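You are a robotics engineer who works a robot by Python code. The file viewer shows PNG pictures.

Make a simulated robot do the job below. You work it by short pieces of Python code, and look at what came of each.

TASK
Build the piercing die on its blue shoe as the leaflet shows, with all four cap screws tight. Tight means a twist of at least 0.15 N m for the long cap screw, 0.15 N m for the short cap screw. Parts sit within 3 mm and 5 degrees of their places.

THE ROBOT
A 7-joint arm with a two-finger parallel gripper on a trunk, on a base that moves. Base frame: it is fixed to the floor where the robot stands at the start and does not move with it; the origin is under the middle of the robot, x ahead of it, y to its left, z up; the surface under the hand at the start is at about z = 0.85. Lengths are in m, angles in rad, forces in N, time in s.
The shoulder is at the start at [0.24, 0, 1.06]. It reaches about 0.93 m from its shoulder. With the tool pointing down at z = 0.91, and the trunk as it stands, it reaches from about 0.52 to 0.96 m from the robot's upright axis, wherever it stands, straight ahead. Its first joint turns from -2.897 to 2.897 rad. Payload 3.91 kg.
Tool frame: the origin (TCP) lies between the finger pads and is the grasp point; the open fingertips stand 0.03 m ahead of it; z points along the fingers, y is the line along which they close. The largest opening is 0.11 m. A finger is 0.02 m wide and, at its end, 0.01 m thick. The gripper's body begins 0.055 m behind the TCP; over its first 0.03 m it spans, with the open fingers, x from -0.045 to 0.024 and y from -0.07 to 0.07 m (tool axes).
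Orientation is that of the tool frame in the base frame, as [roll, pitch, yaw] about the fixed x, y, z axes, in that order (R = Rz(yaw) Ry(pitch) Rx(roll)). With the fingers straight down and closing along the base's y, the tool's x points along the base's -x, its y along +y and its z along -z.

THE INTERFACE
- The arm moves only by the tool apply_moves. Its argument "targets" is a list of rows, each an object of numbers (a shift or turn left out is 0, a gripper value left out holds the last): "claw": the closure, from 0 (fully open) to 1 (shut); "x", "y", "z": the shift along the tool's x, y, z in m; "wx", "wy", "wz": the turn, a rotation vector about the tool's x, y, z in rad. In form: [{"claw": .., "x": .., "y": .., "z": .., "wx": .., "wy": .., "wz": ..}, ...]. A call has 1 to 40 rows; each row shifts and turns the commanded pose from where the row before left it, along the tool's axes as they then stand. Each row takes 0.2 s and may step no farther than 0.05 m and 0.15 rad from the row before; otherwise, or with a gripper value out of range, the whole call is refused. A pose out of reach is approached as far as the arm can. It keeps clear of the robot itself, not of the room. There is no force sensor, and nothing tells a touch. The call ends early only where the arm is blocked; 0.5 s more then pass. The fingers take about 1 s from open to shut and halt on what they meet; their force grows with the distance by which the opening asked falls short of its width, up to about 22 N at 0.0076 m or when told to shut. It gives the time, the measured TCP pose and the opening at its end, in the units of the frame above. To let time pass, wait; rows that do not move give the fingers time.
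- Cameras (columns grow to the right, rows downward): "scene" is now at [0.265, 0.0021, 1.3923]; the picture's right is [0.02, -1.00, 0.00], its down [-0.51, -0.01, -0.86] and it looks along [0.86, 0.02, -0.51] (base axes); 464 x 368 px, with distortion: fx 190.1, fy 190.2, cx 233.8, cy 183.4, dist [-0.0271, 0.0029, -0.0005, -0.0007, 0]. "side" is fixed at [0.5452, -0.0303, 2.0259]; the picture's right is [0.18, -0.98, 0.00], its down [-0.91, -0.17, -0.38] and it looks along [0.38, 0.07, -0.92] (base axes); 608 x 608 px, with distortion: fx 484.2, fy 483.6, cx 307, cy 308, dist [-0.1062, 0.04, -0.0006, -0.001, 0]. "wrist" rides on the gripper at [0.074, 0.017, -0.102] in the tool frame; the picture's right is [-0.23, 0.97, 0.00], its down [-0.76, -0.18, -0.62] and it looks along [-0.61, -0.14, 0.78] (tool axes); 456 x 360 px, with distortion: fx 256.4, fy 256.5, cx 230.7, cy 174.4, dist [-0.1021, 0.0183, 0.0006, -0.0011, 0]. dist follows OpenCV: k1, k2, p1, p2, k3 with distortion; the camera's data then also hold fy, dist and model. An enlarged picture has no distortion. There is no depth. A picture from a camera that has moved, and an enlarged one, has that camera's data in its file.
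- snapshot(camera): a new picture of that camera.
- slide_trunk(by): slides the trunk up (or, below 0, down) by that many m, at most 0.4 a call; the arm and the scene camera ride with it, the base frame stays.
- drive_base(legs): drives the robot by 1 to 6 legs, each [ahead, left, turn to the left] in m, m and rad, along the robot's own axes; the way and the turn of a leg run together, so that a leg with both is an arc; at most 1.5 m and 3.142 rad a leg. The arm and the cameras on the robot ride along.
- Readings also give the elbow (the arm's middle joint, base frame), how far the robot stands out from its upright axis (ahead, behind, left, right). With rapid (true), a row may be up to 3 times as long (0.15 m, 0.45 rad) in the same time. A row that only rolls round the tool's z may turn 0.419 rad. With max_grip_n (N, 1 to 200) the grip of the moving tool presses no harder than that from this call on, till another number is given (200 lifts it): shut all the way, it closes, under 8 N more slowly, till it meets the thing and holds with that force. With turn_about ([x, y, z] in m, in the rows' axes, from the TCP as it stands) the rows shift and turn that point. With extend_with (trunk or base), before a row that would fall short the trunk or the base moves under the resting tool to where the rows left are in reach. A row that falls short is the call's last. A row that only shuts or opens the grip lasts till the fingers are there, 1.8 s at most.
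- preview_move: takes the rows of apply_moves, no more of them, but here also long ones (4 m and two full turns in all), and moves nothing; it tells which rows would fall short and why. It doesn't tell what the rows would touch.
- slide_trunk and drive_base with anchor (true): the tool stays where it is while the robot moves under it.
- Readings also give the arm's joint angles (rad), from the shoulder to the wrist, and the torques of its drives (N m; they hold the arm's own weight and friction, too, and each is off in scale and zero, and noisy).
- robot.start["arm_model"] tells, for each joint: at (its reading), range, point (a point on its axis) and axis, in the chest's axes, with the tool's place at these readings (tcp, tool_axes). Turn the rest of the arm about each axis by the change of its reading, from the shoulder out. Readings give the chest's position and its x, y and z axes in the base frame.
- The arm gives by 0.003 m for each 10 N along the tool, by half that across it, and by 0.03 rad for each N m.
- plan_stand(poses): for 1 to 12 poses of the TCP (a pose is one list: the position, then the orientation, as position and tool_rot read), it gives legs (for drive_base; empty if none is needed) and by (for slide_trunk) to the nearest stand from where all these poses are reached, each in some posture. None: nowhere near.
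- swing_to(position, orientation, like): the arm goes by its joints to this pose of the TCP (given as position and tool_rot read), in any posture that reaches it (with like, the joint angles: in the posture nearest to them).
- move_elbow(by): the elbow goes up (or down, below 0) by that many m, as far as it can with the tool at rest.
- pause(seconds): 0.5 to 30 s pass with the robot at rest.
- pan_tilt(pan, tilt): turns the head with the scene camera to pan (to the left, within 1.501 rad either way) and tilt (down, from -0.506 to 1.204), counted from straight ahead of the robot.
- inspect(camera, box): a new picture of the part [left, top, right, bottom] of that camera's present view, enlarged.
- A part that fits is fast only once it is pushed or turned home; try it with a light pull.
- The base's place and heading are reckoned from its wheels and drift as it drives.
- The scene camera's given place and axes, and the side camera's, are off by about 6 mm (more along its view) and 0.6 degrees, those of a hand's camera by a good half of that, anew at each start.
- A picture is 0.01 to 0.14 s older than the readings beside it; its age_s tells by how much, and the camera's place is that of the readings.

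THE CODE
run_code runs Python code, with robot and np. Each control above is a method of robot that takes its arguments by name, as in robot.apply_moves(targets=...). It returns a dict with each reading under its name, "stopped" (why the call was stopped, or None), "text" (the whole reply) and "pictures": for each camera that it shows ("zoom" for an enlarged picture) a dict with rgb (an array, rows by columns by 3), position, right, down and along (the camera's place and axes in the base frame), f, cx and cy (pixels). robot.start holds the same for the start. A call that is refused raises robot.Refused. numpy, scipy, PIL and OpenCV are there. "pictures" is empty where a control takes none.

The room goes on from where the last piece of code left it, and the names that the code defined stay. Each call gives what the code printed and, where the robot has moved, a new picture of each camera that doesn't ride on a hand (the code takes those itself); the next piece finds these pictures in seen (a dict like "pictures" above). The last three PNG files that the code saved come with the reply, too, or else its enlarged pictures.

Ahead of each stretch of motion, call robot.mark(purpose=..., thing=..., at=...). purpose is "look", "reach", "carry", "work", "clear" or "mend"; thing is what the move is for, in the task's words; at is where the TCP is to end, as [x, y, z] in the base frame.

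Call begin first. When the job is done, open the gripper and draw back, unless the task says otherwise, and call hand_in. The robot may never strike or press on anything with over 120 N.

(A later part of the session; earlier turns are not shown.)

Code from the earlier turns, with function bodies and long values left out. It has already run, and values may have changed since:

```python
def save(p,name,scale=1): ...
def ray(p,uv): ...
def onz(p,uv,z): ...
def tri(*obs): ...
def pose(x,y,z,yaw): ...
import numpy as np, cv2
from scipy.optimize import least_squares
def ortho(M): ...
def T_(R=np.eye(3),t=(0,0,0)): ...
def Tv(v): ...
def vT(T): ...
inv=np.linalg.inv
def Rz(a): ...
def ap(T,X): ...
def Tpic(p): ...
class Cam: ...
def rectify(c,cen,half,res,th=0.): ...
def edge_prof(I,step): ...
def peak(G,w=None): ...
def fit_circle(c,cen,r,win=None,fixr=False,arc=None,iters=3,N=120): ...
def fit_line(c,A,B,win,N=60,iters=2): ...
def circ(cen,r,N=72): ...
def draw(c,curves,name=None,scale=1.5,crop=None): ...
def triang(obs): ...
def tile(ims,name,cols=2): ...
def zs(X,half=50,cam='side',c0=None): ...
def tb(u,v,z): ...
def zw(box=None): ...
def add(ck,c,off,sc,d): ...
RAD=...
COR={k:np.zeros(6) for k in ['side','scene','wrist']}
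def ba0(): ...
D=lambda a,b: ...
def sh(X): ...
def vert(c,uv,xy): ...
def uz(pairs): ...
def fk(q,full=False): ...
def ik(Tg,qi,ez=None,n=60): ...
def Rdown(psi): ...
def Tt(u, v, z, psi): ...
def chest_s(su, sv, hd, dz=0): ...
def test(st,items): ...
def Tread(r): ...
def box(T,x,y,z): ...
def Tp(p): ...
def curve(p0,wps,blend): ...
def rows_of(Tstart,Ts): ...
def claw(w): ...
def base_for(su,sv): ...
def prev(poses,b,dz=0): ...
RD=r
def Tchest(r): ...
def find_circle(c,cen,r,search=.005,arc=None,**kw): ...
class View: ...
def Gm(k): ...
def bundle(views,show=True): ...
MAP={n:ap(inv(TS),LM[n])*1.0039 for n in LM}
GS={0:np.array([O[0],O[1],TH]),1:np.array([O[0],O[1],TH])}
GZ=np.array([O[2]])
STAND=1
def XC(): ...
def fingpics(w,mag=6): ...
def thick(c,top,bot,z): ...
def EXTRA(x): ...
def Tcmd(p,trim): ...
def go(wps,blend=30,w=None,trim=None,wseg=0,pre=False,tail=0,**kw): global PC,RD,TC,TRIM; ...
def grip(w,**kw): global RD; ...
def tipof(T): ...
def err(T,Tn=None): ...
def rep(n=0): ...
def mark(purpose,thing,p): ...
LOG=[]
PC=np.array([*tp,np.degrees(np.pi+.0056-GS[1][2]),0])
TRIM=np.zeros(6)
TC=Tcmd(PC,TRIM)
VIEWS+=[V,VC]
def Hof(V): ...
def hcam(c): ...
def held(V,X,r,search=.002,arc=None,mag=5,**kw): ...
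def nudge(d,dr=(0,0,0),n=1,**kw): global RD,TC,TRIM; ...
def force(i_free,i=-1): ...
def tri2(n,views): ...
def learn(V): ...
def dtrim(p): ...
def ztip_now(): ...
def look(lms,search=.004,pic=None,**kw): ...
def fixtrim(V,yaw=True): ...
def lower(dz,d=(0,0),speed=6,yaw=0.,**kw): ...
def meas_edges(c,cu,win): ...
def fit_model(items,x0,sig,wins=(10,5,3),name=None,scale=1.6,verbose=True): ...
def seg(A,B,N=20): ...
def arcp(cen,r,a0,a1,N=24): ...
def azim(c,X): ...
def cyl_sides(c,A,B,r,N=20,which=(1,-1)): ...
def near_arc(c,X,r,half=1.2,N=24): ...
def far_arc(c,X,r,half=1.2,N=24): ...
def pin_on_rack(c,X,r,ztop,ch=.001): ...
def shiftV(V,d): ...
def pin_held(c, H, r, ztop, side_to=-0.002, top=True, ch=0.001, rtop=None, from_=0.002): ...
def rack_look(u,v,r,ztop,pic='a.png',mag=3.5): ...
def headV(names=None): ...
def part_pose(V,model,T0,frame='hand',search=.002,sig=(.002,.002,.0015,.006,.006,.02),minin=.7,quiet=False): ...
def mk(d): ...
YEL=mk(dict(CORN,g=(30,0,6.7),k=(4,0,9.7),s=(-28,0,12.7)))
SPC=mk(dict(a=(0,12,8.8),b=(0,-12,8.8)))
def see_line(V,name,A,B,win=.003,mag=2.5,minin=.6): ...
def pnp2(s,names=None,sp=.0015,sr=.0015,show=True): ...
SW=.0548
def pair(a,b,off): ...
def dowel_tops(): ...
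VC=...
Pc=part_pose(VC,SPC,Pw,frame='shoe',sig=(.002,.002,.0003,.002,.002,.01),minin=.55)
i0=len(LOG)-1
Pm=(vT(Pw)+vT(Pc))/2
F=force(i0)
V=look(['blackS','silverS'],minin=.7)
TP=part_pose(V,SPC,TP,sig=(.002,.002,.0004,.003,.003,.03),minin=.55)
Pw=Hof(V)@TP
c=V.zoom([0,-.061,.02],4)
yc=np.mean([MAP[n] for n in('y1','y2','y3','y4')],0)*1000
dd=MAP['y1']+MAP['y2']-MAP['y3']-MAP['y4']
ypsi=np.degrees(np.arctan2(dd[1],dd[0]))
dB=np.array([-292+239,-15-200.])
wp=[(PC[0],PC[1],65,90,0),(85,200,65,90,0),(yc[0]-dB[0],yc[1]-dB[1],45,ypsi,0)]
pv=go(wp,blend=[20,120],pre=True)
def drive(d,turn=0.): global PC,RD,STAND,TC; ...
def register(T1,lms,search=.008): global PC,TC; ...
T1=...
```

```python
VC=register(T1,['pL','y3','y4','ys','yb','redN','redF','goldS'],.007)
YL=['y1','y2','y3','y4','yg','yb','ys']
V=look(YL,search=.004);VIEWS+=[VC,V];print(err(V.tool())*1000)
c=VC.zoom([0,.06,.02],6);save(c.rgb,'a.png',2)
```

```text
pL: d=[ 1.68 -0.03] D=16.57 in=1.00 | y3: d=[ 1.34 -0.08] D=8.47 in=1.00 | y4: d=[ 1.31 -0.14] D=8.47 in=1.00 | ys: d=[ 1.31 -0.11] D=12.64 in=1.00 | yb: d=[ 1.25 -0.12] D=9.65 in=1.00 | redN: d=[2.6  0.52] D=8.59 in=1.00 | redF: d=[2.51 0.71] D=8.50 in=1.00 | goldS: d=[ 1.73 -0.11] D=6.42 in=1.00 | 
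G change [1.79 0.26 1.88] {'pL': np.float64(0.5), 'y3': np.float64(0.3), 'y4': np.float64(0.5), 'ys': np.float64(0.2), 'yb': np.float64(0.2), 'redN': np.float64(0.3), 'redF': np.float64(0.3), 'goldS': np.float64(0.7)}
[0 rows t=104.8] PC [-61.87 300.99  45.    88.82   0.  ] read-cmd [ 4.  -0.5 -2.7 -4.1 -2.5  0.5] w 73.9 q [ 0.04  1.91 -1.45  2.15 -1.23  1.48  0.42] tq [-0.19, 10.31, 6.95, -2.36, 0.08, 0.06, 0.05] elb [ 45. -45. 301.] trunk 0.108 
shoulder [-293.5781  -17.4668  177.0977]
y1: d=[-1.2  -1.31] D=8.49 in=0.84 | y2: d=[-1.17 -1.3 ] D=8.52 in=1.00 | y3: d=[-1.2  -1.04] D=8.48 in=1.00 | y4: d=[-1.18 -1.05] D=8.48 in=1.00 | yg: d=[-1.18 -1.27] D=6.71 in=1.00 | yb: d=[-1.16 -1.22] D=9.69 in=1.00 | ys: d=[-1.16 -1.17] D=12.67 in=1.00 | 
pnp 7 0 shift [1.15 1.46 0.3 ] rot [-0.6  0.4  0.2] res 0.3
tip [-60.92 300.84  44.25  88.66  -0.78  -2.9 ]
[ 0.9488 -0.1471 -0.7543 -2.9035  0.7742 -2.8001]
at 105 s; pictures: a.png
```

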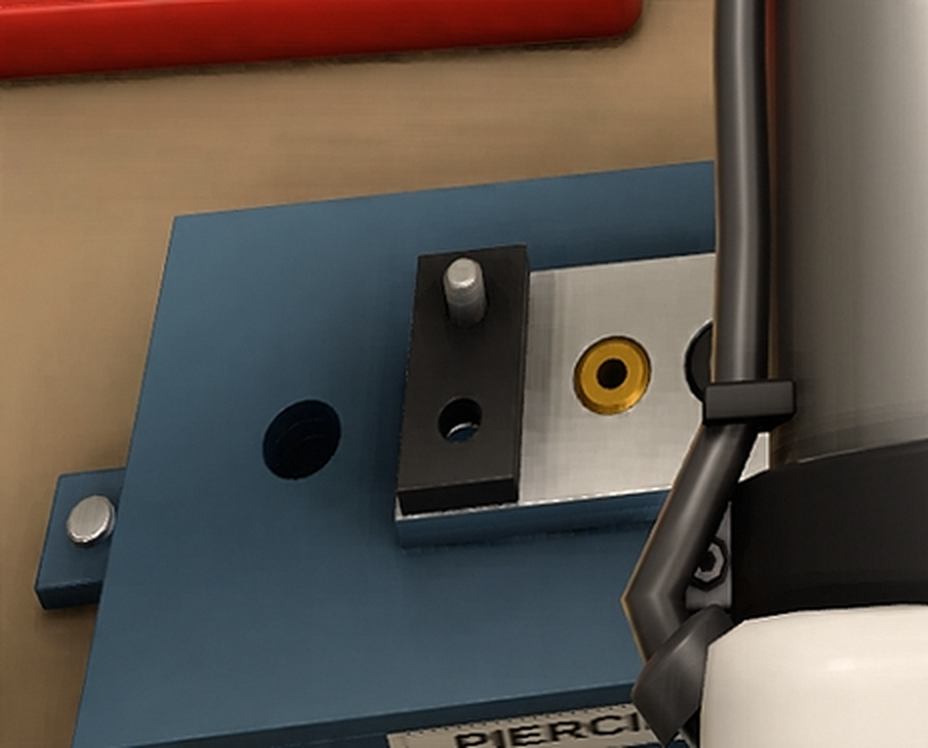

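```python
learn(V)
go([(yc[0]+.4,yc[1]-.3,-33,ypsi,0,30)],trim=fixtrim(V),early=True)
V=look(YL,search=.003,quiet=True);VIEWS.append(V);learn(V)
grip(0);i0=len(LOG)-1
V=look([]);TP=part_pose(V,YEL,T_(np.eye(3),[0,0,.008]),search=.003)
if abs(RD['gripper_width']-.049)<.004:
    mark('carry','yellow plate',(0,0,24,90,0))
    g=PC.copy();t=(TP[1,3]*1000,-TP[0,3]*1000,43,90,0)
    go([(g[0],g[1],60,g[3],0),(t[0],t[1],64,90,0),t+(20,)],blend=[45,16],trim=dtrim(t))
    V=look([],pic='a.png');see_line(V,'back',(SW,.03,0),(SW,.08,0),.004);see_line(V,'front',(-SW,.03,0),(-SW,.085,0),.004);V.pnp();TP=part_pose(V,YEL,TP);Pw=Hof(V)@TP;print(np.round(vT(Pw)*1000,2))
    VC=headV(['pL','pR']);Pc=part_pose(VC,YEL,Pw,frame='shoe',sig=(.002,.002,.0003,.002,.002,.02),search=.003);save(VC.zoom([0,0,.03],3.5).rgb,'b.png',2)
```

```text
[4 rows t=105.8] PC [-60.19 302.16 -33.    88.81   0.  ] read-cmd [ 2.3 -0.6 -2.1 -4.  -0.5 -1.3] w 73.8 q [ 0.01  1.83 -1.63  2.18 -1.39  1.38  0.46] tq [0.63, 9.98, 5.55, -1.29, -0.41, 0.13, 0.03] elb [ 57. -35. 266.] trunk 0.108 
pnp 7 0 shift [1.84 0.66 0.17] rot [-0.9  0.9  0.9] res 0.53
tip [-61.58 301.83 -33.01  88.71  -1.39  -3.79]
[1 rows t=107.1] PC [-60.19 302.16 -33.    88.81   0.  ] read-cmd [ 2.8 -0.7 -2.  -2.  -0.6 -1.3] w 49.7 q [ 0.01  1.83 -1.63  2.19 -1.39  1.37  0.46] tq [0.24, 9.43, 6.23, -1.0, 0.32, -0.25, -0.09] elb [ 54. -37. 268.] trunk 0.108 

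tip [-62.89 301.86 -33.59  88.61  -1.22   0.42]
part ['a', 'b', 'c', 'd', 'g', 'k', 's'] pose [ 0.6   0.34  8.11 -1.92 -0.38  0.88] res 0.18
[13 rows t=110.1] PC [ 0.34 -0.6  43.   90.    0.  ] read-cmd [ 4.2 -2.1 -1.3 -4.  -0.6 -2.9] w 49.7 q [ 1.06  1.73 -1.26  2.44 -1.24  1.65 -0.29] tq [-0.13, 9.39, 7.52, -2.25, 0.03, 0.07, 0.13] elb [-134. -334.  241.] trunk 0.108 

tip [ 0.49 -0.28 43.57 89.78 -3.16 -2.58]
back FAIL 0.48 | front [-1.17 -0.  ] [-1.15  0.  ] 1.0 | pnp 0 1 shift [ 0.93 -0.01 -0.41] rot [0.1 0.2 0. ] res 0.07
part ['a', 'b', 'c', 'd', 'g', 'k', 's'] pose [ 0.63  0.34  8.16 -1.7  -0.73  0.87] res 0.22
[   1.13    0.37   51.3    -0.43    2.43 1567.97]
pnp 2 0 shift [-0.08  0.02  0.01] rot [-0.   0.   0.1] res 0.02
part ['a', 'b', 'c', 'd'] pose [   1.03   -0.16   51.32   -0.55    2.46 1569.33] res 0.11
at 110 s; pictures: scene, side, a.png, b.png
```

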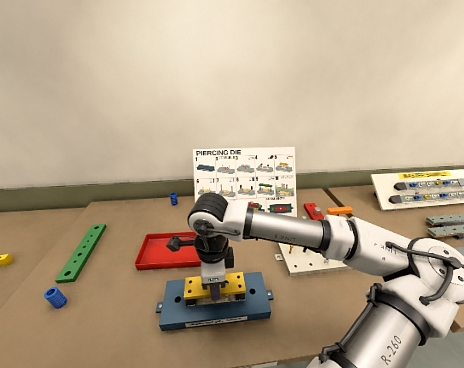

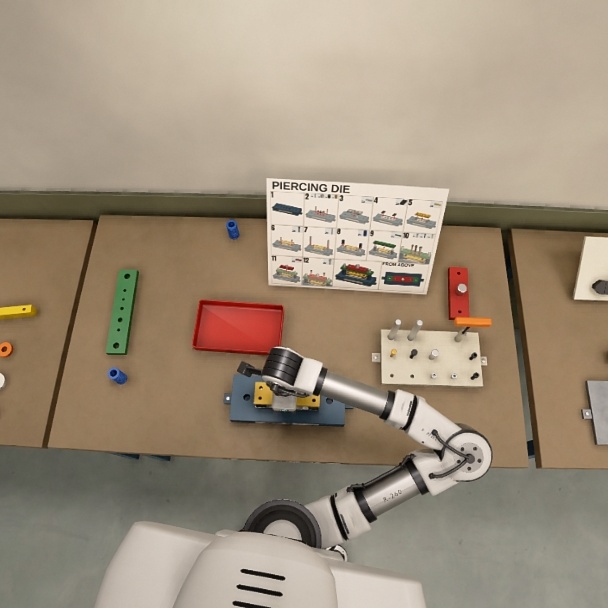

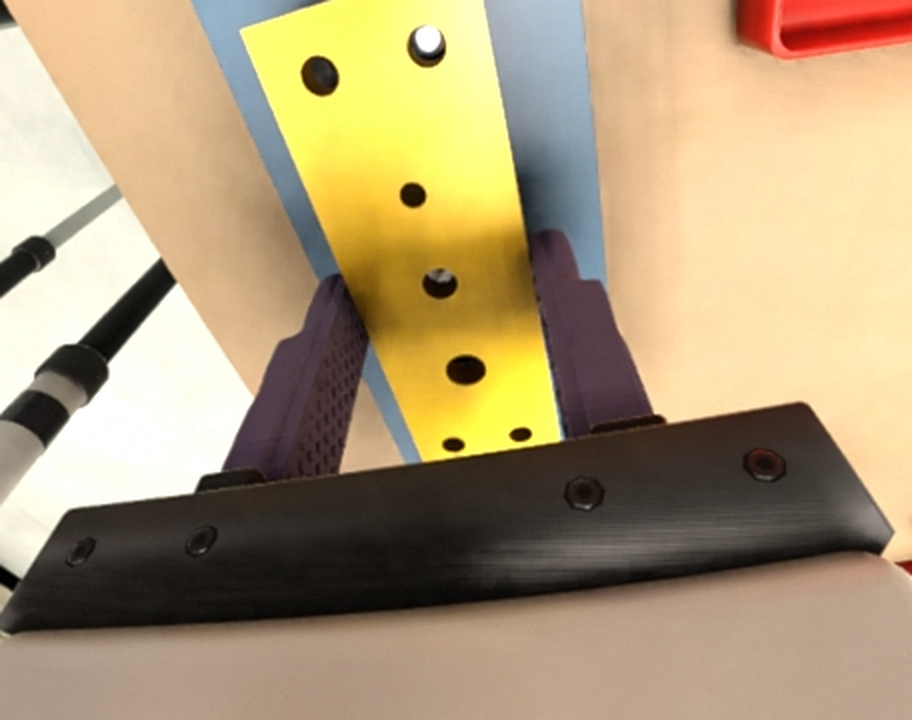

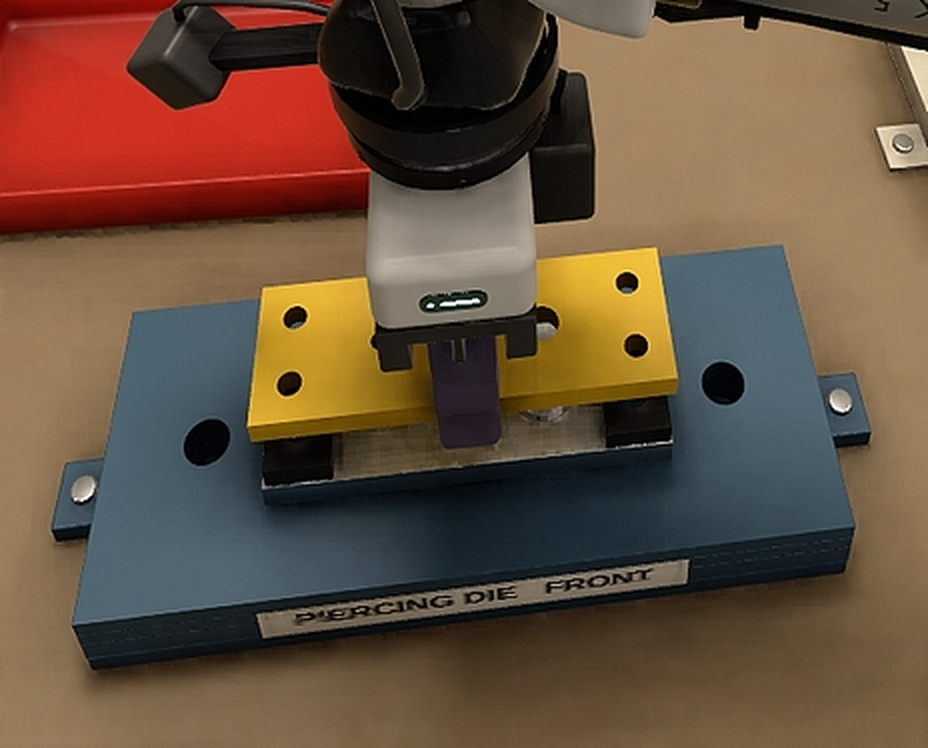

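```python
shiftV(V,[0,-.0005,0]);learn(V);i0=len(LOG)-1
mark('work','yellow plate',(0,0,24,90,0))
lower(19.3+1.2,(-.0008,.00015),speed=4.5);F=force(i0);print(F)
VC=headV(['pL','pR']);Pc=part_pose(VC,{k:YEL[k] for k in 'acs'},T_(Rz(np.pi/2),[0,0,.032]),frame='shoe',sig=(.002,.002,.0001,.001,.001,.02),search=.002)
V=look([],pic='a.png');part_pose(V,YEL,TP);save(VC.zoom([0,0,.03],3.5).rgb,'b.png',2)
```

```text
[5 rows t=111.7] PC [ 0.34 -0.6  22.5  90.    0.  ] read-cmd [ 4.7 -1.4 -0.8 -4.  -1.6 -0.9] w 49.7 q [ 1.06  1.7  -1.32  2.46 -1.29  1.62 -0.29] tq [-0.45, 9.71, 6.84, -2.03, -0.26, -0.05, -0.06] elb [-135. -336.  232.] trunk 0.108 
[-1.09 -0.29  3.1   0.05  0.05 -0.19]
pnp 2 0 shift [ 0.03 -0.   -0.1 ] rot [-0.   0.1  0.1] res 0.03
part ['a', 'c'] pose [   0.52   -0.02   32.      0.      0.   1572.17] res 0.09

tip [-0.48 -1.1  24.36 90.05 -0.13 -3.26]
part ['a', 'b', 'c', 'g', 'k', 's'] pose [ 0.58  0.35  8.12 -0.86 -3.48  0.61] res 0.26
at 112 s; pictures: scene, side, a.png, b.png
```

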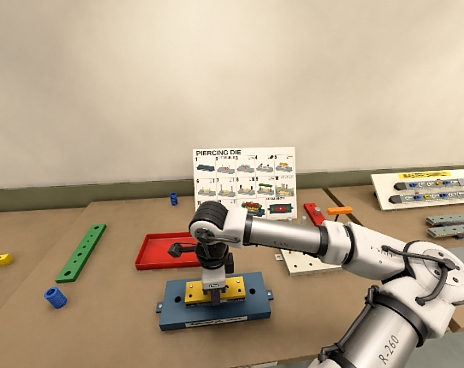

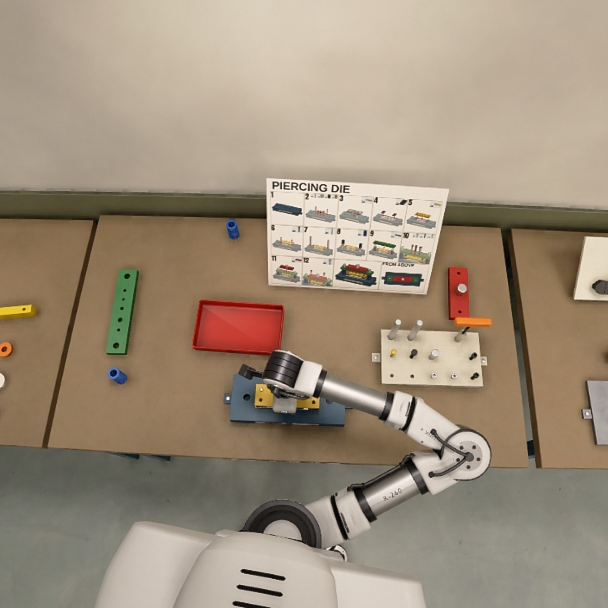

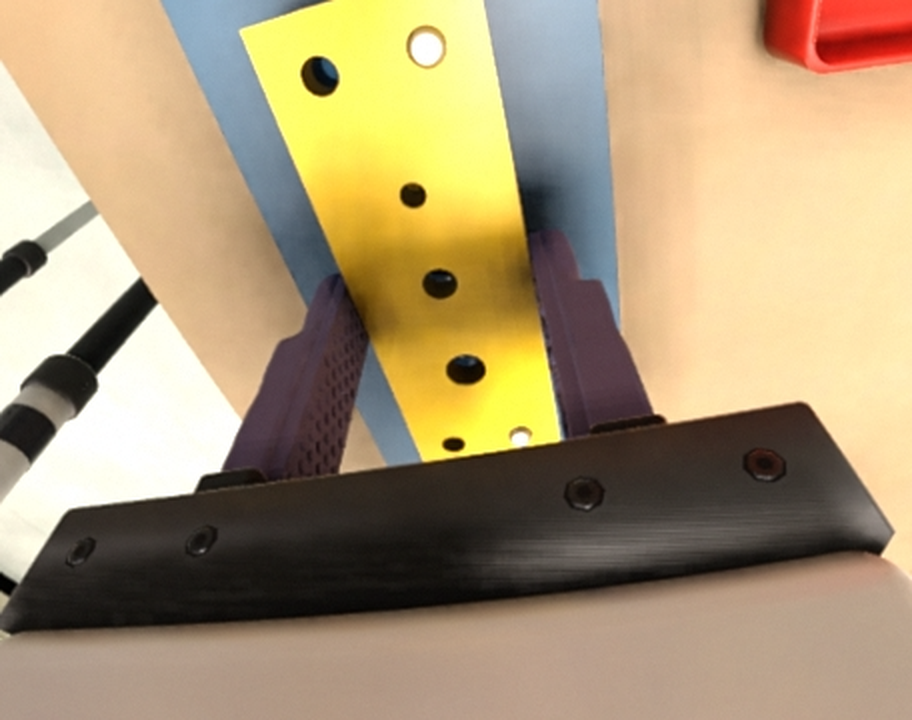

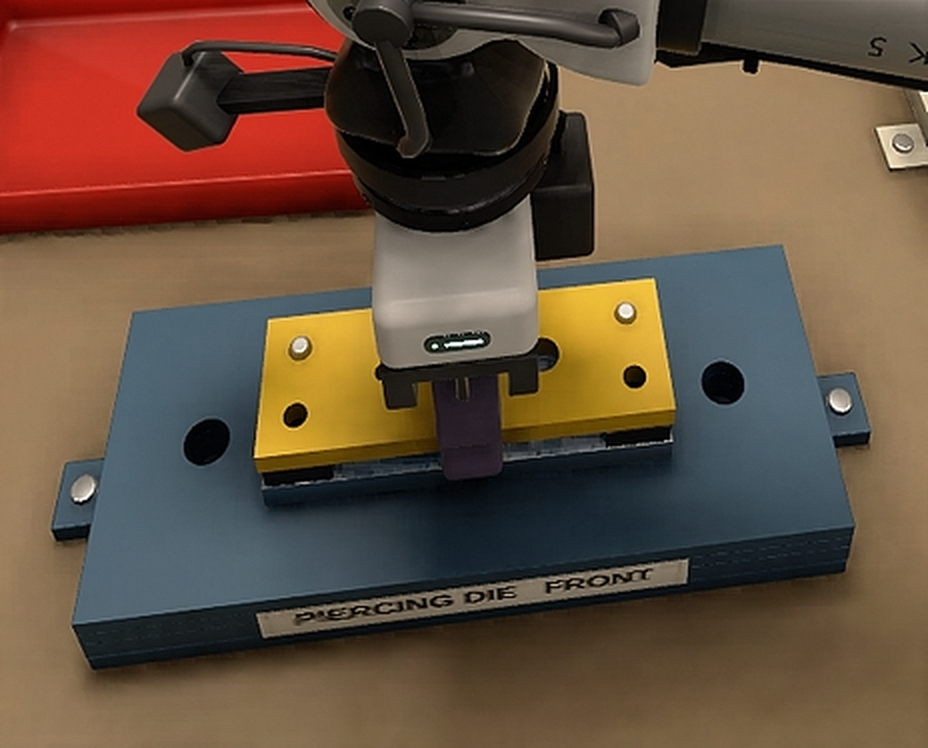

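```python
mark('clear','yellow plate',(0,0,60,90,0));grip(70)
t=(70,-450,40,150,0)
wp=[(PC[0],PC[1],72,90,0),(t[0],t[1],62,150,0),t+(30,)]
pv=go(wp,blend=[25,18],pre=True);print(pv)
if 'every' in pv[1]:
    mark('reach','long cap screw',(70,-450,10,150,0))
    go(wp,blend=[25,18],trim=dtrim(t),w=32,wseg=1)
    V=look([],pic='a.png');c=V.zoom([.07,-.45,.005],4.5);draw(c,[circ([.07,-.45,.0174],.007),circ([.07,-.45,.0094],.007),circ([.07,-.45,-.015],.0045)],'b.png',2)
VC=headV(['pL','pR']);VS2=View('side')
Y0=T_(Rz(np.pi/2),[0,0,.032])
for v in(VC,VS2): part_pose(v,{k:YEL[k] for k in 'acgks'},Y0,frame='shoe',sig=(.002,.002,.0001,.001,.001,.02),search=.002)
save(VS2.zoom([0,0,.03],6).rgb,'c.png',1.5)
```

```text
[1 rows t=112.4] PC [ 0.34 -0.6  22.5  90.    0.  ] read-cmd [ 4.7 -1.4 -0.8 -3.   0.6  4.1] w 69.9 q [ 1.06  1.7  -1.32  2.46 -1.29  1.62 -0.29] tq [0.12, 9.19, 5.94, -1.57, 0.05, -0.02, 0.09] elb [-135. -336.  232.] trunk 0.108 
(16, 'every row is in reach')
[16 rows t=116.1] PC [  70. -450.   40.  150.    0.] read-cmd [ 5.1 -3.   0.  -0.6 -4.3  4.4] w 32.3 q [ 1.49  1.7  -1.45  1.5  -1.45  1.7  -2.74] tq [-0.25, 14.94, 7.76, -0.82, 0.07, 0.11, 0.13] elb [-283. -372.  223.] trunk 0.108 

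tip [  71.9  -452.18   40.8   150.31    1.04   -4.38]
pnp 2 0 shift [-0.08 -0.03  0.13] rot [ 0.  -0.  -0.1] res 0.03
part ['a', 'c', 'g', 'k', 's'] pose [   0.51   -0.04   32.      0.     -0.   1572.17] res 0.12
part ['a', 'c', 'g', 'k', 's'] pose [   0.54    0.04   32.      0.01   -0.   1572.48] res 0.13
at 116 s; pictures: scene, side, a.png, b.png, c.png
```

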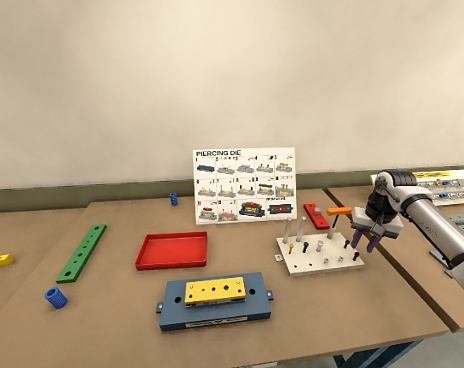

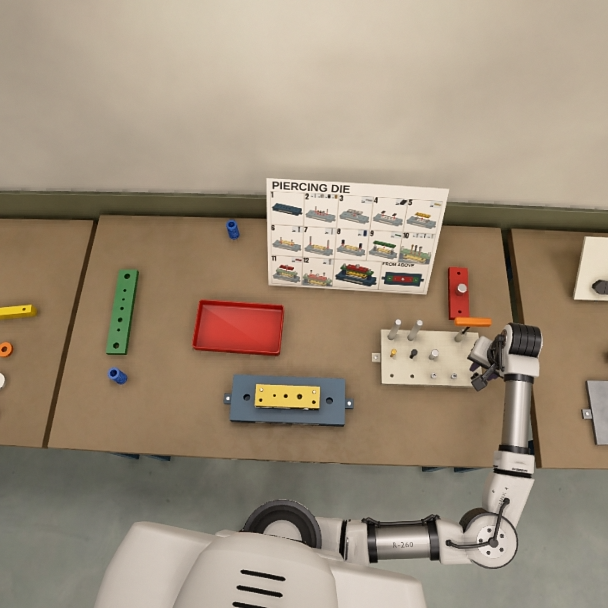

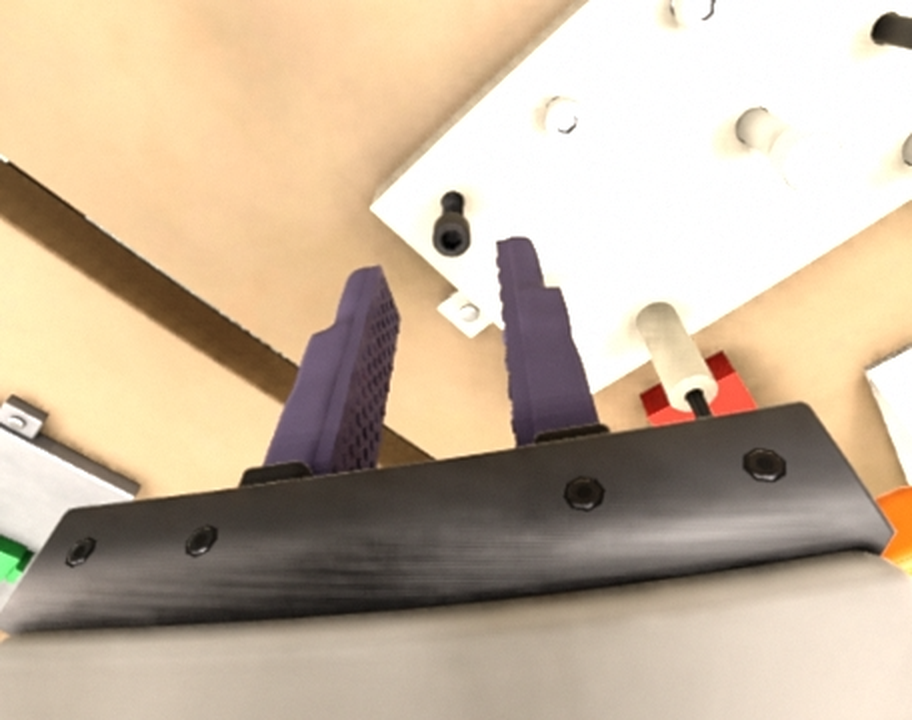

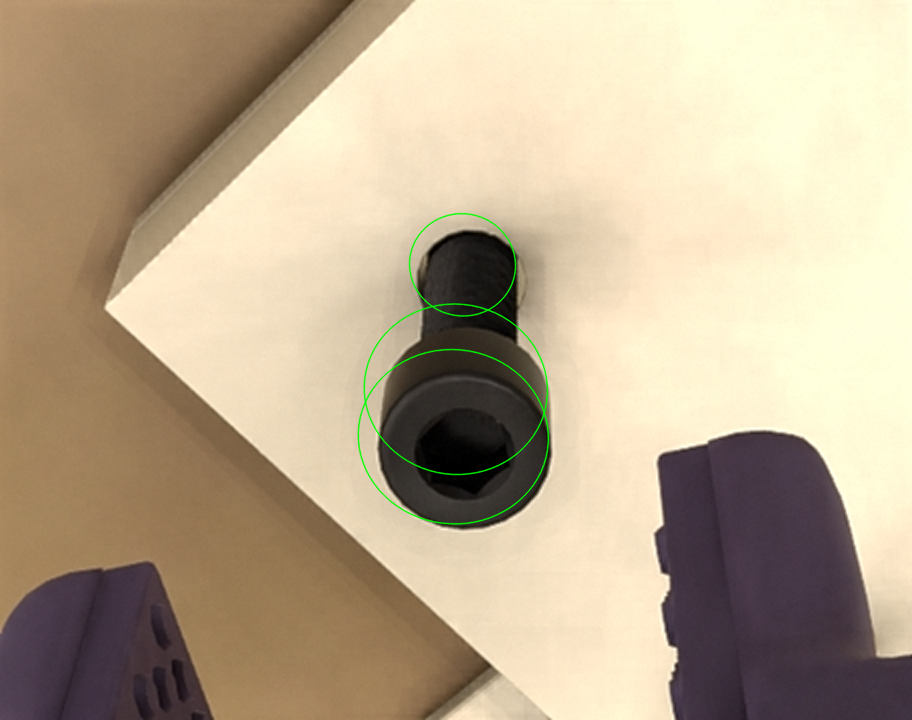

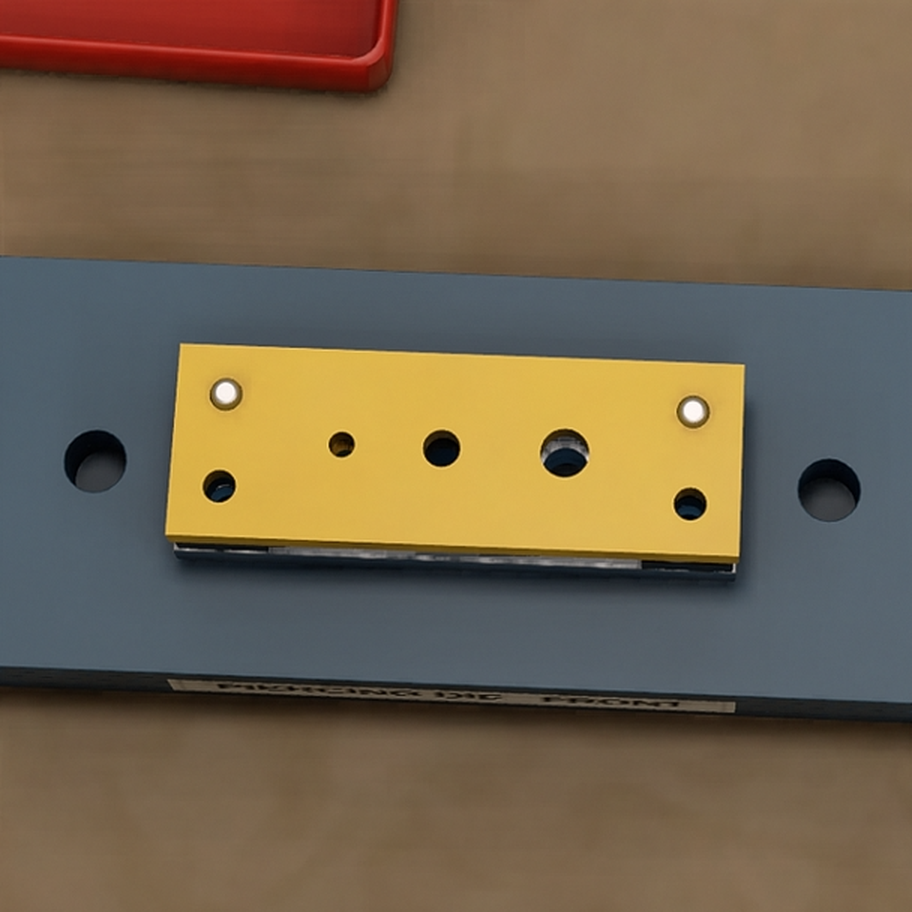

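```python
def headed(c,r,rh,ztop,hh=.008,zb=-.015,hole=True):
    def fun(x):
        B=np.array([x[0],x[1],zb]);A=np.array([x[0]+x[2],x[1]+x[3],ztop+x[4]]);at=lambda z:B+(A-B)*(z-zb)/(ztop-zb)
        cu=[far_arc(c,at(ztop-.0005),rh,1.45),near_arc(c,at(ztop-hh),rh,1.45)]+cyl_sides(c,at(ztop-hh),at(ztop-.0005),rh,N=6)
        if ztop-hh-zb>.018: cu+=cyl_sides(c,at(zb+.003),at(ztop-hh-.012),r,N=10)
        if hole: cu+=[near_arc(c,B,r+.0004,1.5)]
        return cu
    return fun
def rack_look2(u,v,r,rh,ztop,pic='a.png',mag=4,hh=.008):
    V=look([]);c=V.zoom([u,v,(ztop-.015)/2+.004],mag)
    x=fit_model([(c,headed(c,r,rh,ztop,hh))],[u,v,0,0,0],[.002,.002,.0004,.0004,.0003],wins=(20,10,5,3),name=pic,scale=2)
    shiftV(V,[u-x[0],v-x[1],0]);print('tip',np.round(tipof(V.tool()),2));V.top=np.array([u+x[2],v+x[3],ztop+x[4]]);print('top in hand',ap(inv(Hof(V)),V.top)*1000);return V
def over(X,psi,z,off=(0,.35)):
    d=Rz(np.radians(psi))[:2,:2]@np.array(off[:2]);return (X[0]-d[0],X[1]-d[1],z,psi,0)
V=rack_look2(.07,-.45,.004,.0065,.0174,'a.png');learn(V)
go([over(V.top*1000,150,11)+(15,)],trim=fixtrim(V,yaw=False),early=True)
V=rack_look2(.07,-.45,.004,.0065,.0174,'b.png');print(ztip_now())
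```

```text
tip [  71.9  -452.18   40.8   150.31    1.04   -4.38]
fit [  71.41 -450.45    0.68   -0.42   -1.75] inl 0.95
tip [  70.49 -451.73   40.8   150.31    1.04   -4.38]
top in hand [  0.5566  -1.3161 -25.1502]
[3 rows t=117.0] PC [  70.85 -450.11   11.    150.      0.  ] read-cmd [ 5.1 -0.4 -0.6 -1.8 -2.4  1.4] w 32.3 q [ 1.49  1.66 -1.48  1.52 -1.49  1.66 -2.73] tq [-0.24, 14.33, 7.95, -0.85, 0.05, 0.03, 0.02] elb [-282. -376.  212.] trunk 0.108 

tip [  71.65 -450.29   11.35  150.31    1.01   -3.4 ]
fit [  70.96 -451.74    0.16   -0.01   -0.03] inl 0.89
tip [  70.69 -448.55   11.35  150.31    1.01   -3.4 ]
top in hand [-0.2771  1.551   6.0146]
0.01161782947603978
at 117 s; pictures: scene, side, a.png, b.png
```

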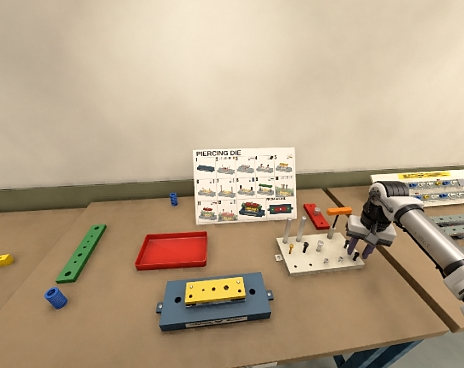

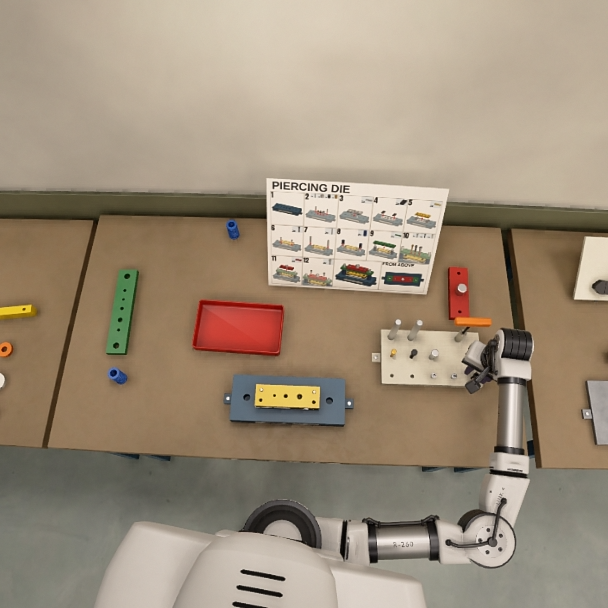

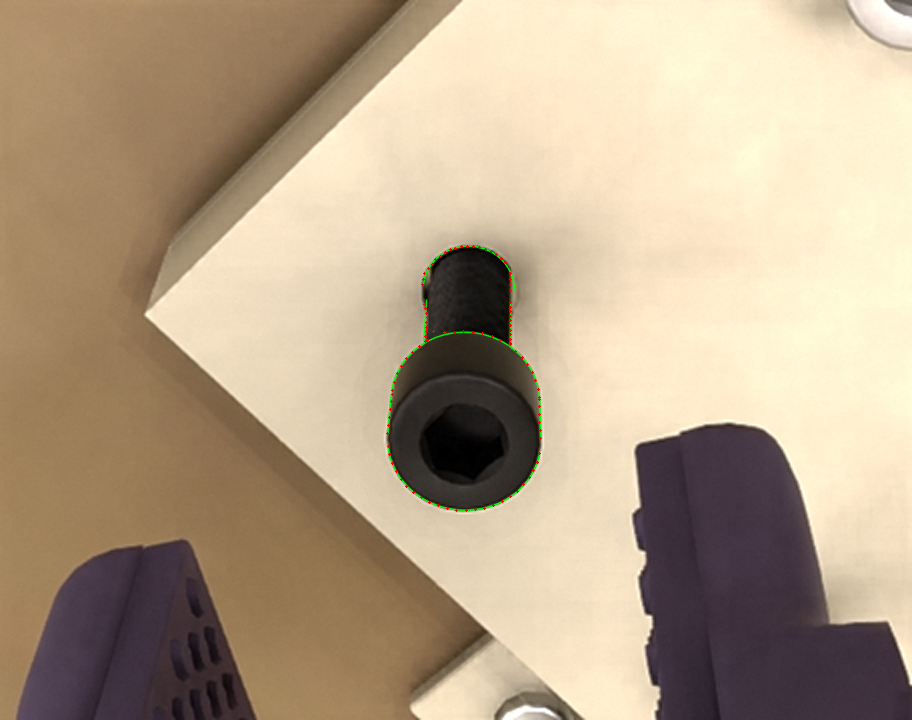

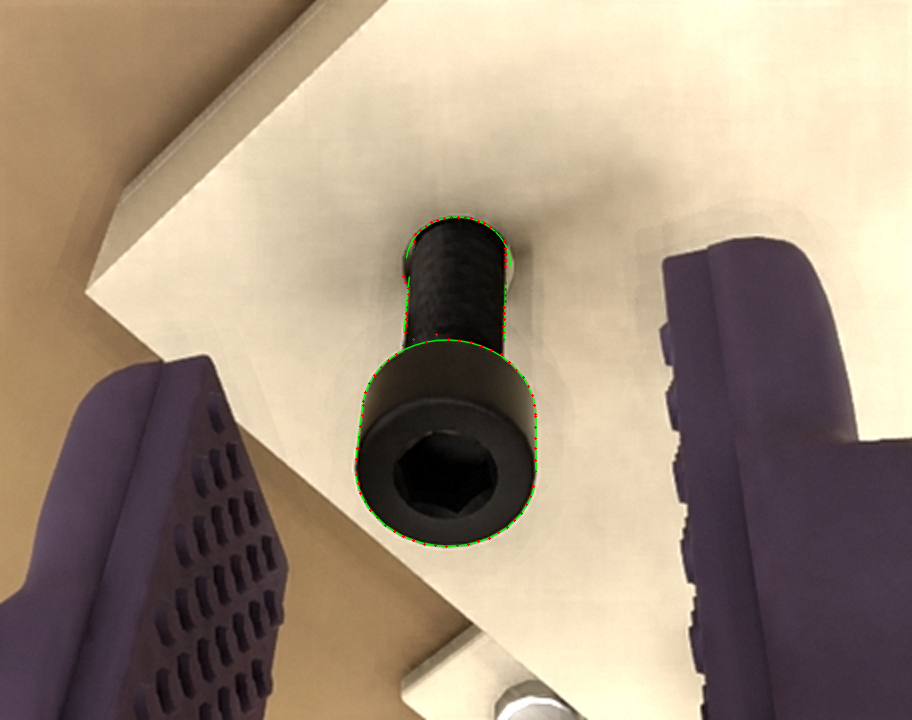

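```python
def grip2(w,d,**kw):
    global TRIM,TC,RD
    t1=TRIM+np.r_[d,0,0,0];T=Tcmd(PC,t1);rows=rows_of(TC,[T]);rows[0]['claw']=claw(w)
    RD=robot.apply_moves(targets=rows+[{'claw':claw(w)}],**kw);TC=T;TRIM=t1;rep(2)
def centre(V,X,off=(0,.00035)):
    d=np.array(X)-ap(Hof(V),[off[0],off[1],0]);d[2]=0;return d
Xh=ap(inv(Hof(V)),V.top);zt=.0174-np.mean([V.tool()[2,3]-.03,ztip_now()])
grip2(0,centre(V,V.top))
def headed_held(c,H,r,rh,zt,L,hh=.008,head=True,side_to=-.012,ch=.001):
    def fun(x):
        B=np.array([x[0],x[1],x[2]]);A=np.array([x[0]+x[3],x[1]+x[4],x[2]+L]);at=lambda z:ap(H,B+(A-B)*(z-B[2])/L)
        cu=cyl_sides(c,at(B[2]+.002),at(max(side_to,B[2]+.005)),r,N=16)+[near_arc(c,at(B[2]+ch),r,1.3)]
        if head: cu+=[far_arc(c,at(A[2]-.0005),rh,.6),near_arc(c,at(A[2]-hh),rh,.7),near_arc(c,at(A[2]-.0003),rh-.0002,.7)]
        return cu
    return fun
if abs(RD['gripper_width']-.012)<.003:
    mark('carry','long cap screw',(-12,61,42,245,0))
    g=PC.copy();t=over((-11.6,61),245,81)
    wp=[(g[0],g[1],36,g[3],0,15),(g[0],g[1],85,g[3],0),(t[0],t[1],100,245,0),t+(20,)]
    print(go(wp,blend=[1,35,14],pre=True))
    go(wp,blend=[1,35,14],trim=None)
    for k,n in zip('abcdgks',['YsL','YdL','YsR','YdR','Yg','Yb','Ys']):
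        MAP[n]=ap(T_(Rz(np.pi/2+.0015),[.00052,0,.032]),YEL[k][:3]);RAD[n]=YEL[k][3]-(.00015 if k in 'abcd' else 0)
    V=look(['Yg','Yb','Ys','pL','YsL'],pic='b.png',minin=.75);H=Hof(V)
    c=V.zoom(ap(H,[0,0,-.018]),3.2);VC=headV(['pL','pR','YsR','Ys']);c2=VC.zoom(ap(H,[0,0,-.03]),6)
    x=fit_model([(c,headed_held(c,H,.004,.0065,zt,.048)),(c2,headed_held(c2,H,.004,.0065,zt,.048,head=False,side_to=-.028))],[0,.0003,zt-.048,0,0],[.001,.0005,.001,.0004,.0002],wins=(10,5,2.5),name='a.png',scale=1.7)
    print(ap(H,x[:3])*1000,MAP['YsL']*1000)
```

```text
[2 rows t=117.9] PC [  70.85 -450.11   11.    150.      0.  ] read-cmd [ 5.4 -1.6 -1.2 -1.8 -2.4  1.4] w 11.6 q [ 1.49  1.66 -1.48  1.52 -1.49  1.66 -2.73] tq [-0.02, 14.53, 8.04, -0.61, 0.1, 0.03, 0.08] elb [-282. -376.  212.] trunk 0.108 
(19, 'every row is in reach')
[19 rows t=122.2] PC [-11.92  61.15  81.   245.     0.  ] read-cmd [ 4.  -0.8 -0.5 -4.7 -0.7 -0.5] w 11.6 q [ 0.87  1.85 -1.19  2.41 -1.1   1.61 -2.82] tq [0.35, 8.52, 5.98, -2.48, 0.04, -0.02, 0.06] elb [ -84. -292.  289.] trunk 0.108 
Yg: d=[ 0.8  -0.19] D=6.71 in=1.00 | Yb: d=[ 0.84 -0.18] D=9.67 in=1.00 | Ys: d=[ 0.84 -0.19] D=12.67 in=1.00 | pL FAIL (np.float64(0.18), np.float64(17.7)) | YsL FAIL (np.float64(0.61), np.float64(8.5)) | 
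pnp 3 0 shift [-0.79  0.18 -0.01] rot [-0.1 -0.1  0.5] res 0.18
tip [ -13.39   61.81   80.6  -114.86    2.39   -5.33]
pnp 4 0 shift [-0.04  0.13  0.05] rot [-0.1  0.  -0.2] res 0.12
fit [  1.13   0.23 -46.67  -4.04   0.88] inl 0.82
[-13.5463  60.44    33.9414] [-11.5715  60.9819  32.    ]
at 122 s; pictures: scene, side, b.png, a.png
```

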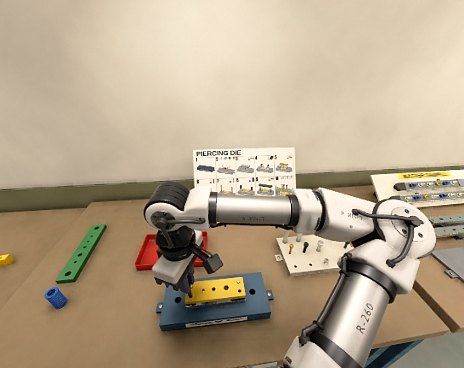

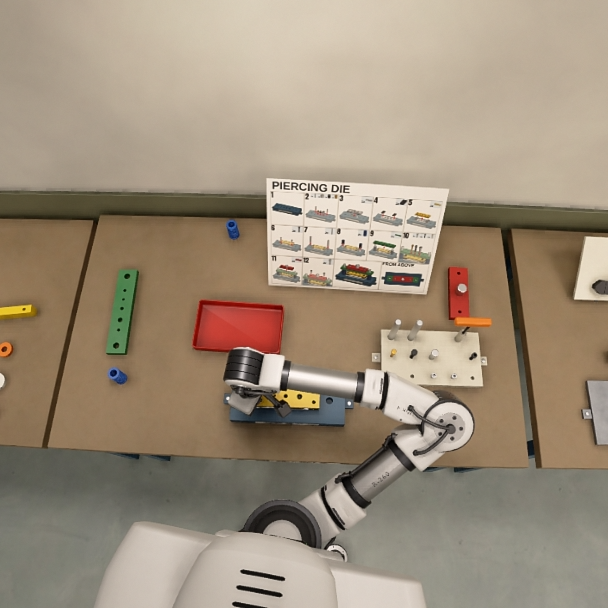

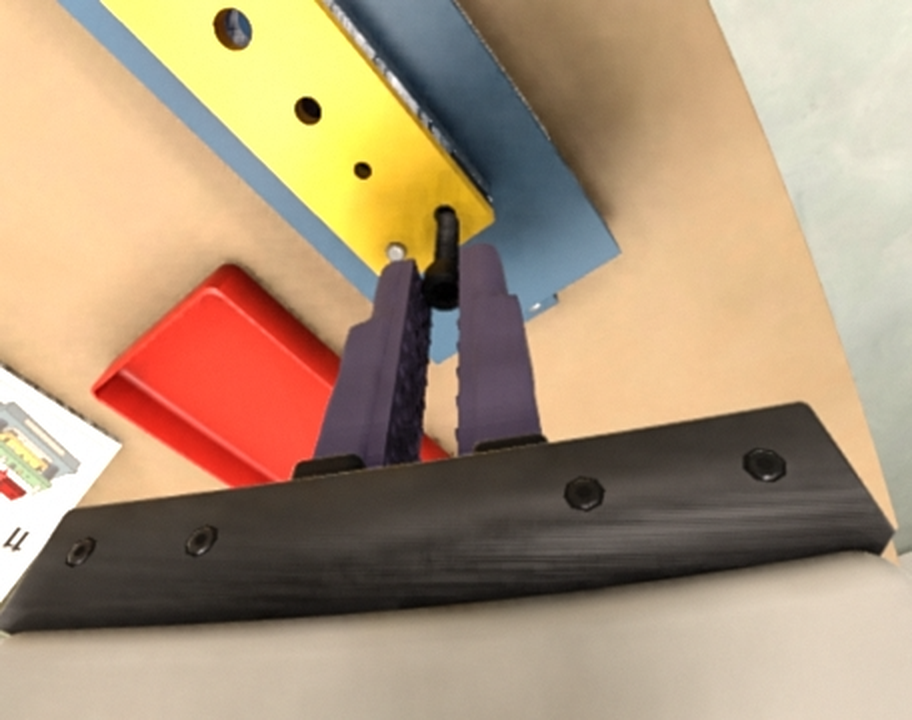

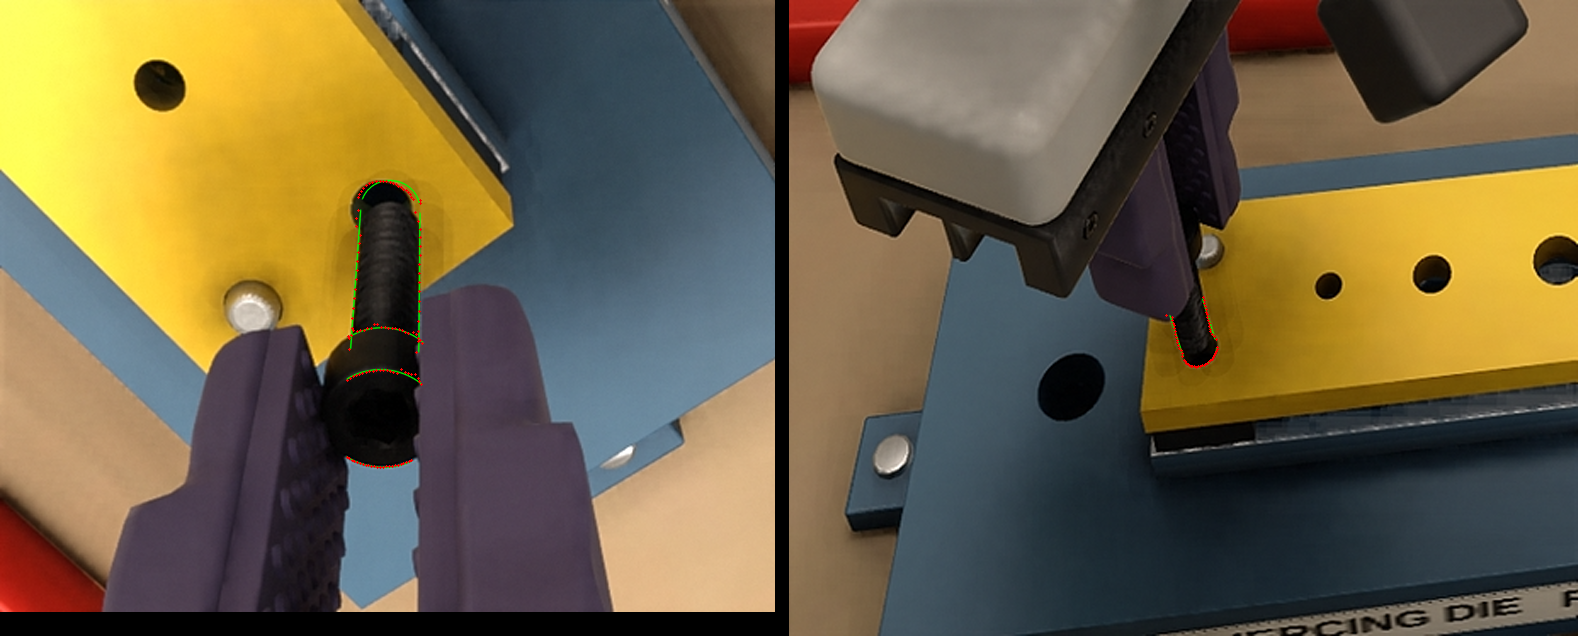

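```python
def gam(c,g=.45):
    p=dict(c.p);p['rgb']=(255*(c.rgb/255.)**g).astype(np.uint8);return Cam(p,c.T)
def screw_held(c,H,r,rh,zt,hh=.008,head=True,side=(.004,-.012),tip=False,ch=.001):
    # x: tip x,y,z ; top dx,dy
    def fun(x):
        B=np.array(x[:3]);A=np.array([x[0]+x[3],x[1]+x[4],zt]);at=lambda z:ap(H,B+(A-B)*(z-B[2])/(zt-B[2]))
        cu=cyl_sides(c,at(B[2]+side[0]),at(max(side[1],B[2]+side[0]+.003)),r,N=16)
        if tip: cu+=[near_arc(c,at(B[2]+ch),r,1.0)]
        if head: cu+=[far_arc(c,at(zt-.0005),rh,.6),near_arc(c,at(zt-hh),rh,.7),near_arc(c,at(zt-.0003),rh-.0002,.7)]
        return cu
    return fun
c6=V.zoom(ap(H,[0,0,-.02]),5)
x=fit_model([(gam(c6),screw_held(c6,H,.004,.0065,zt,side=(.006,-.012))),(gam(c2),screw_held(c2,H,.004,.0065,zt,head=False,side=(.004,-.028)))],[-.0003,.0003,zt-.048,0,0],[.001,.0005,.0001,.0004,.0002],wins=(5,3,2.5),name='a.png',scale=1.7)
print(ap(H,x[:3])*1000,zt)
```

```text
fit [  0.2    0.28 -42.08  -0.01  -0.01] inl 0.9
[-13.1226  61.2847  38.522 ] 0.005915570602427905
at 122 s; pictures: a.png
```

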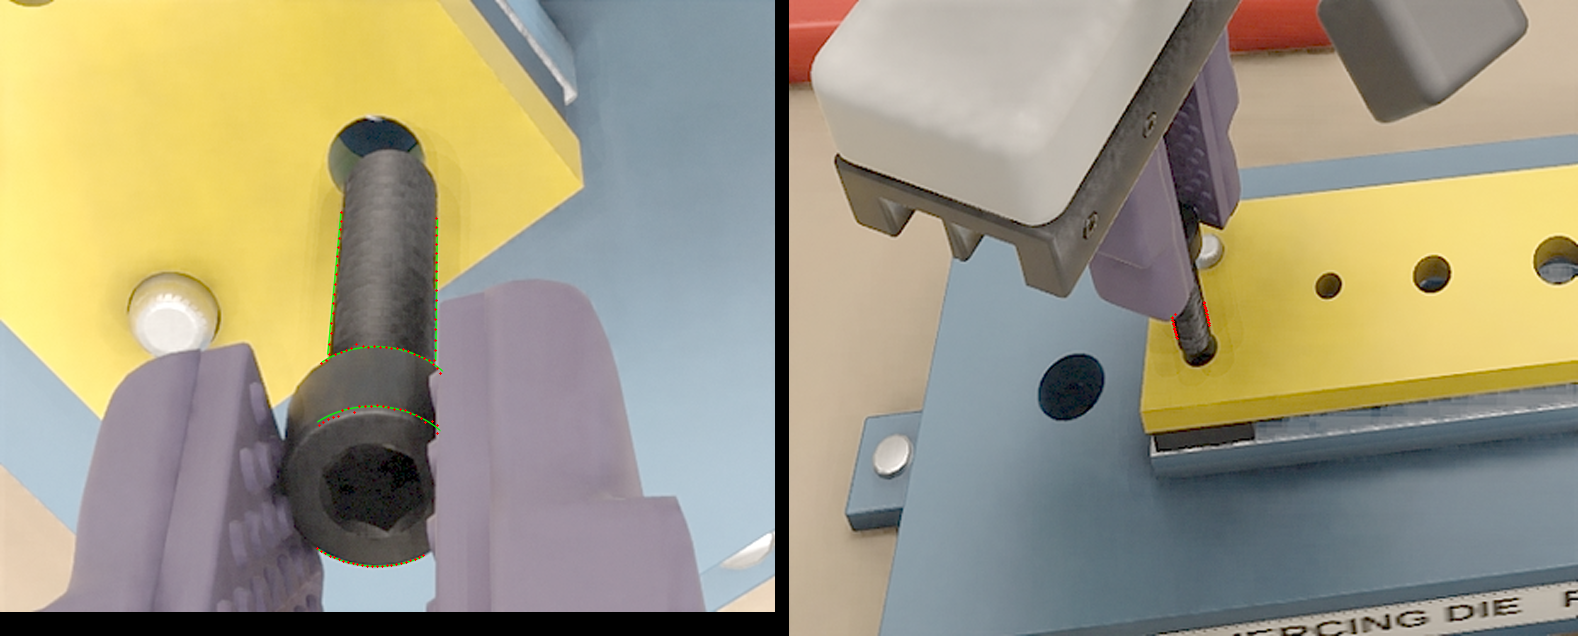

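```python
learn(V);xs=x.copy();P=ap(H,x[:3]);i0=len(LOG)-1
mark('work','long cap screw',(-12,61,42,245,0))
lower(P[2]*1000-17,(-.0118-P[0],.061-P[1]),speed=6);F=force(i0);print(F)
V=look(['Yg','Yb','Ys'],quiet=True);P=ap(Hof(V),xs[:3]);print('screw tip',P*1000)
if F[2]<5:
    lower(P[2]*1000+3,(-.0119-P[0],.061-P[1]),speed=6);F=force(i0);print(F)
    V=look(['Yg','Yb','Ys'],quiet=True,pic='a.png');P=ap(Hof(V),xs[:3]);print('screw tip',P*1000)
print(RD['text'])
```

```text
[4 rows t=123.3] PC [-11.92  61.15  59.48 245.     0.  ] read-cmd [ 3.7 -0.9 -0.8 -4.7 -0.7 -0.5] w 11.6 q [ 0.87  1.82 -1.25  2.44 -1.17  1.59 -2.82] tq [0.14, 8.62, 5.49, -2.2, -0.01, -0.06, 0.13] elb [ -79. -292.  277.] trunk 0.108 
[ 0.02 -0.37  1.98  0.05  0.05  0.06]
pnp 3 0 shift [-1.12 -1.11  0.52] rot [ 0.5  0.4 -0.9] res 0.19
tip [ -11.69   60.63   59.11 -114.86    3.19   -4.67]
screw tip [-11.3868  60.1281  17.0256]
[4 rows t=124.4] PC [-11.92  61.15  39.45 245.     0.  ] read-cmd [ 3.1 -3.2 -0.3 -2.9 -1.5 -0.5] w 11.7 q [ 0.87  1.8  -1.3   2.46 -1.22  1.56 -2.8 ] tq [-0.12, 8.79, 4.68, -1.58, 0.2, 0.18, 0.13] elb [ -79. -292.  268.] trunk 0.108 
[1.1  0.22 4.01 0.12 0.07 0.06]
pnp 3 0 shift [-2.65  0.14  0.69] rot [-0.2 -0.   0.8] res 0.21
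tip [ -11.9    61.52   38.97 -114.86    3.76   -3.56]
screw tip [-11.573   61.0697  -3.1109]
clock: 124.4
position: [0.7485, 0.1196, 0.9533]
tool_rot: [-3.139, -0.002, -1.852]
gripper_width: 0.0117
joint angles: [0.866, 1.801, -1.304, 2.457, -1.222, 1.559, -2.803]
joint torques: [-0.12, 8.79, 4.68, -1.58, 0.2, 0.18, 0.13]
elbow: [0.7364, -0.2382, 1.1507]
joints allow a turn about the tool's z of: [5.934, -0.175]
trunk travel left (down, up): [-0.574, 0.108]
robot x, y, heading: [0.2457, -0.005, 0.003]
stands out: [0.577, 0.34, 0.34, 0.34]
chest position: [0.3831, 0.0002, 1.0593]
chest axes: [[1.0, 0.0075, 0.0], [-0.0075, 1.0, 0.0], [0.0, 0.0, 1.0]]
head pan, tilt: [0.023, 0.538]
at 124 s; pictures: scene, side, a.png
```

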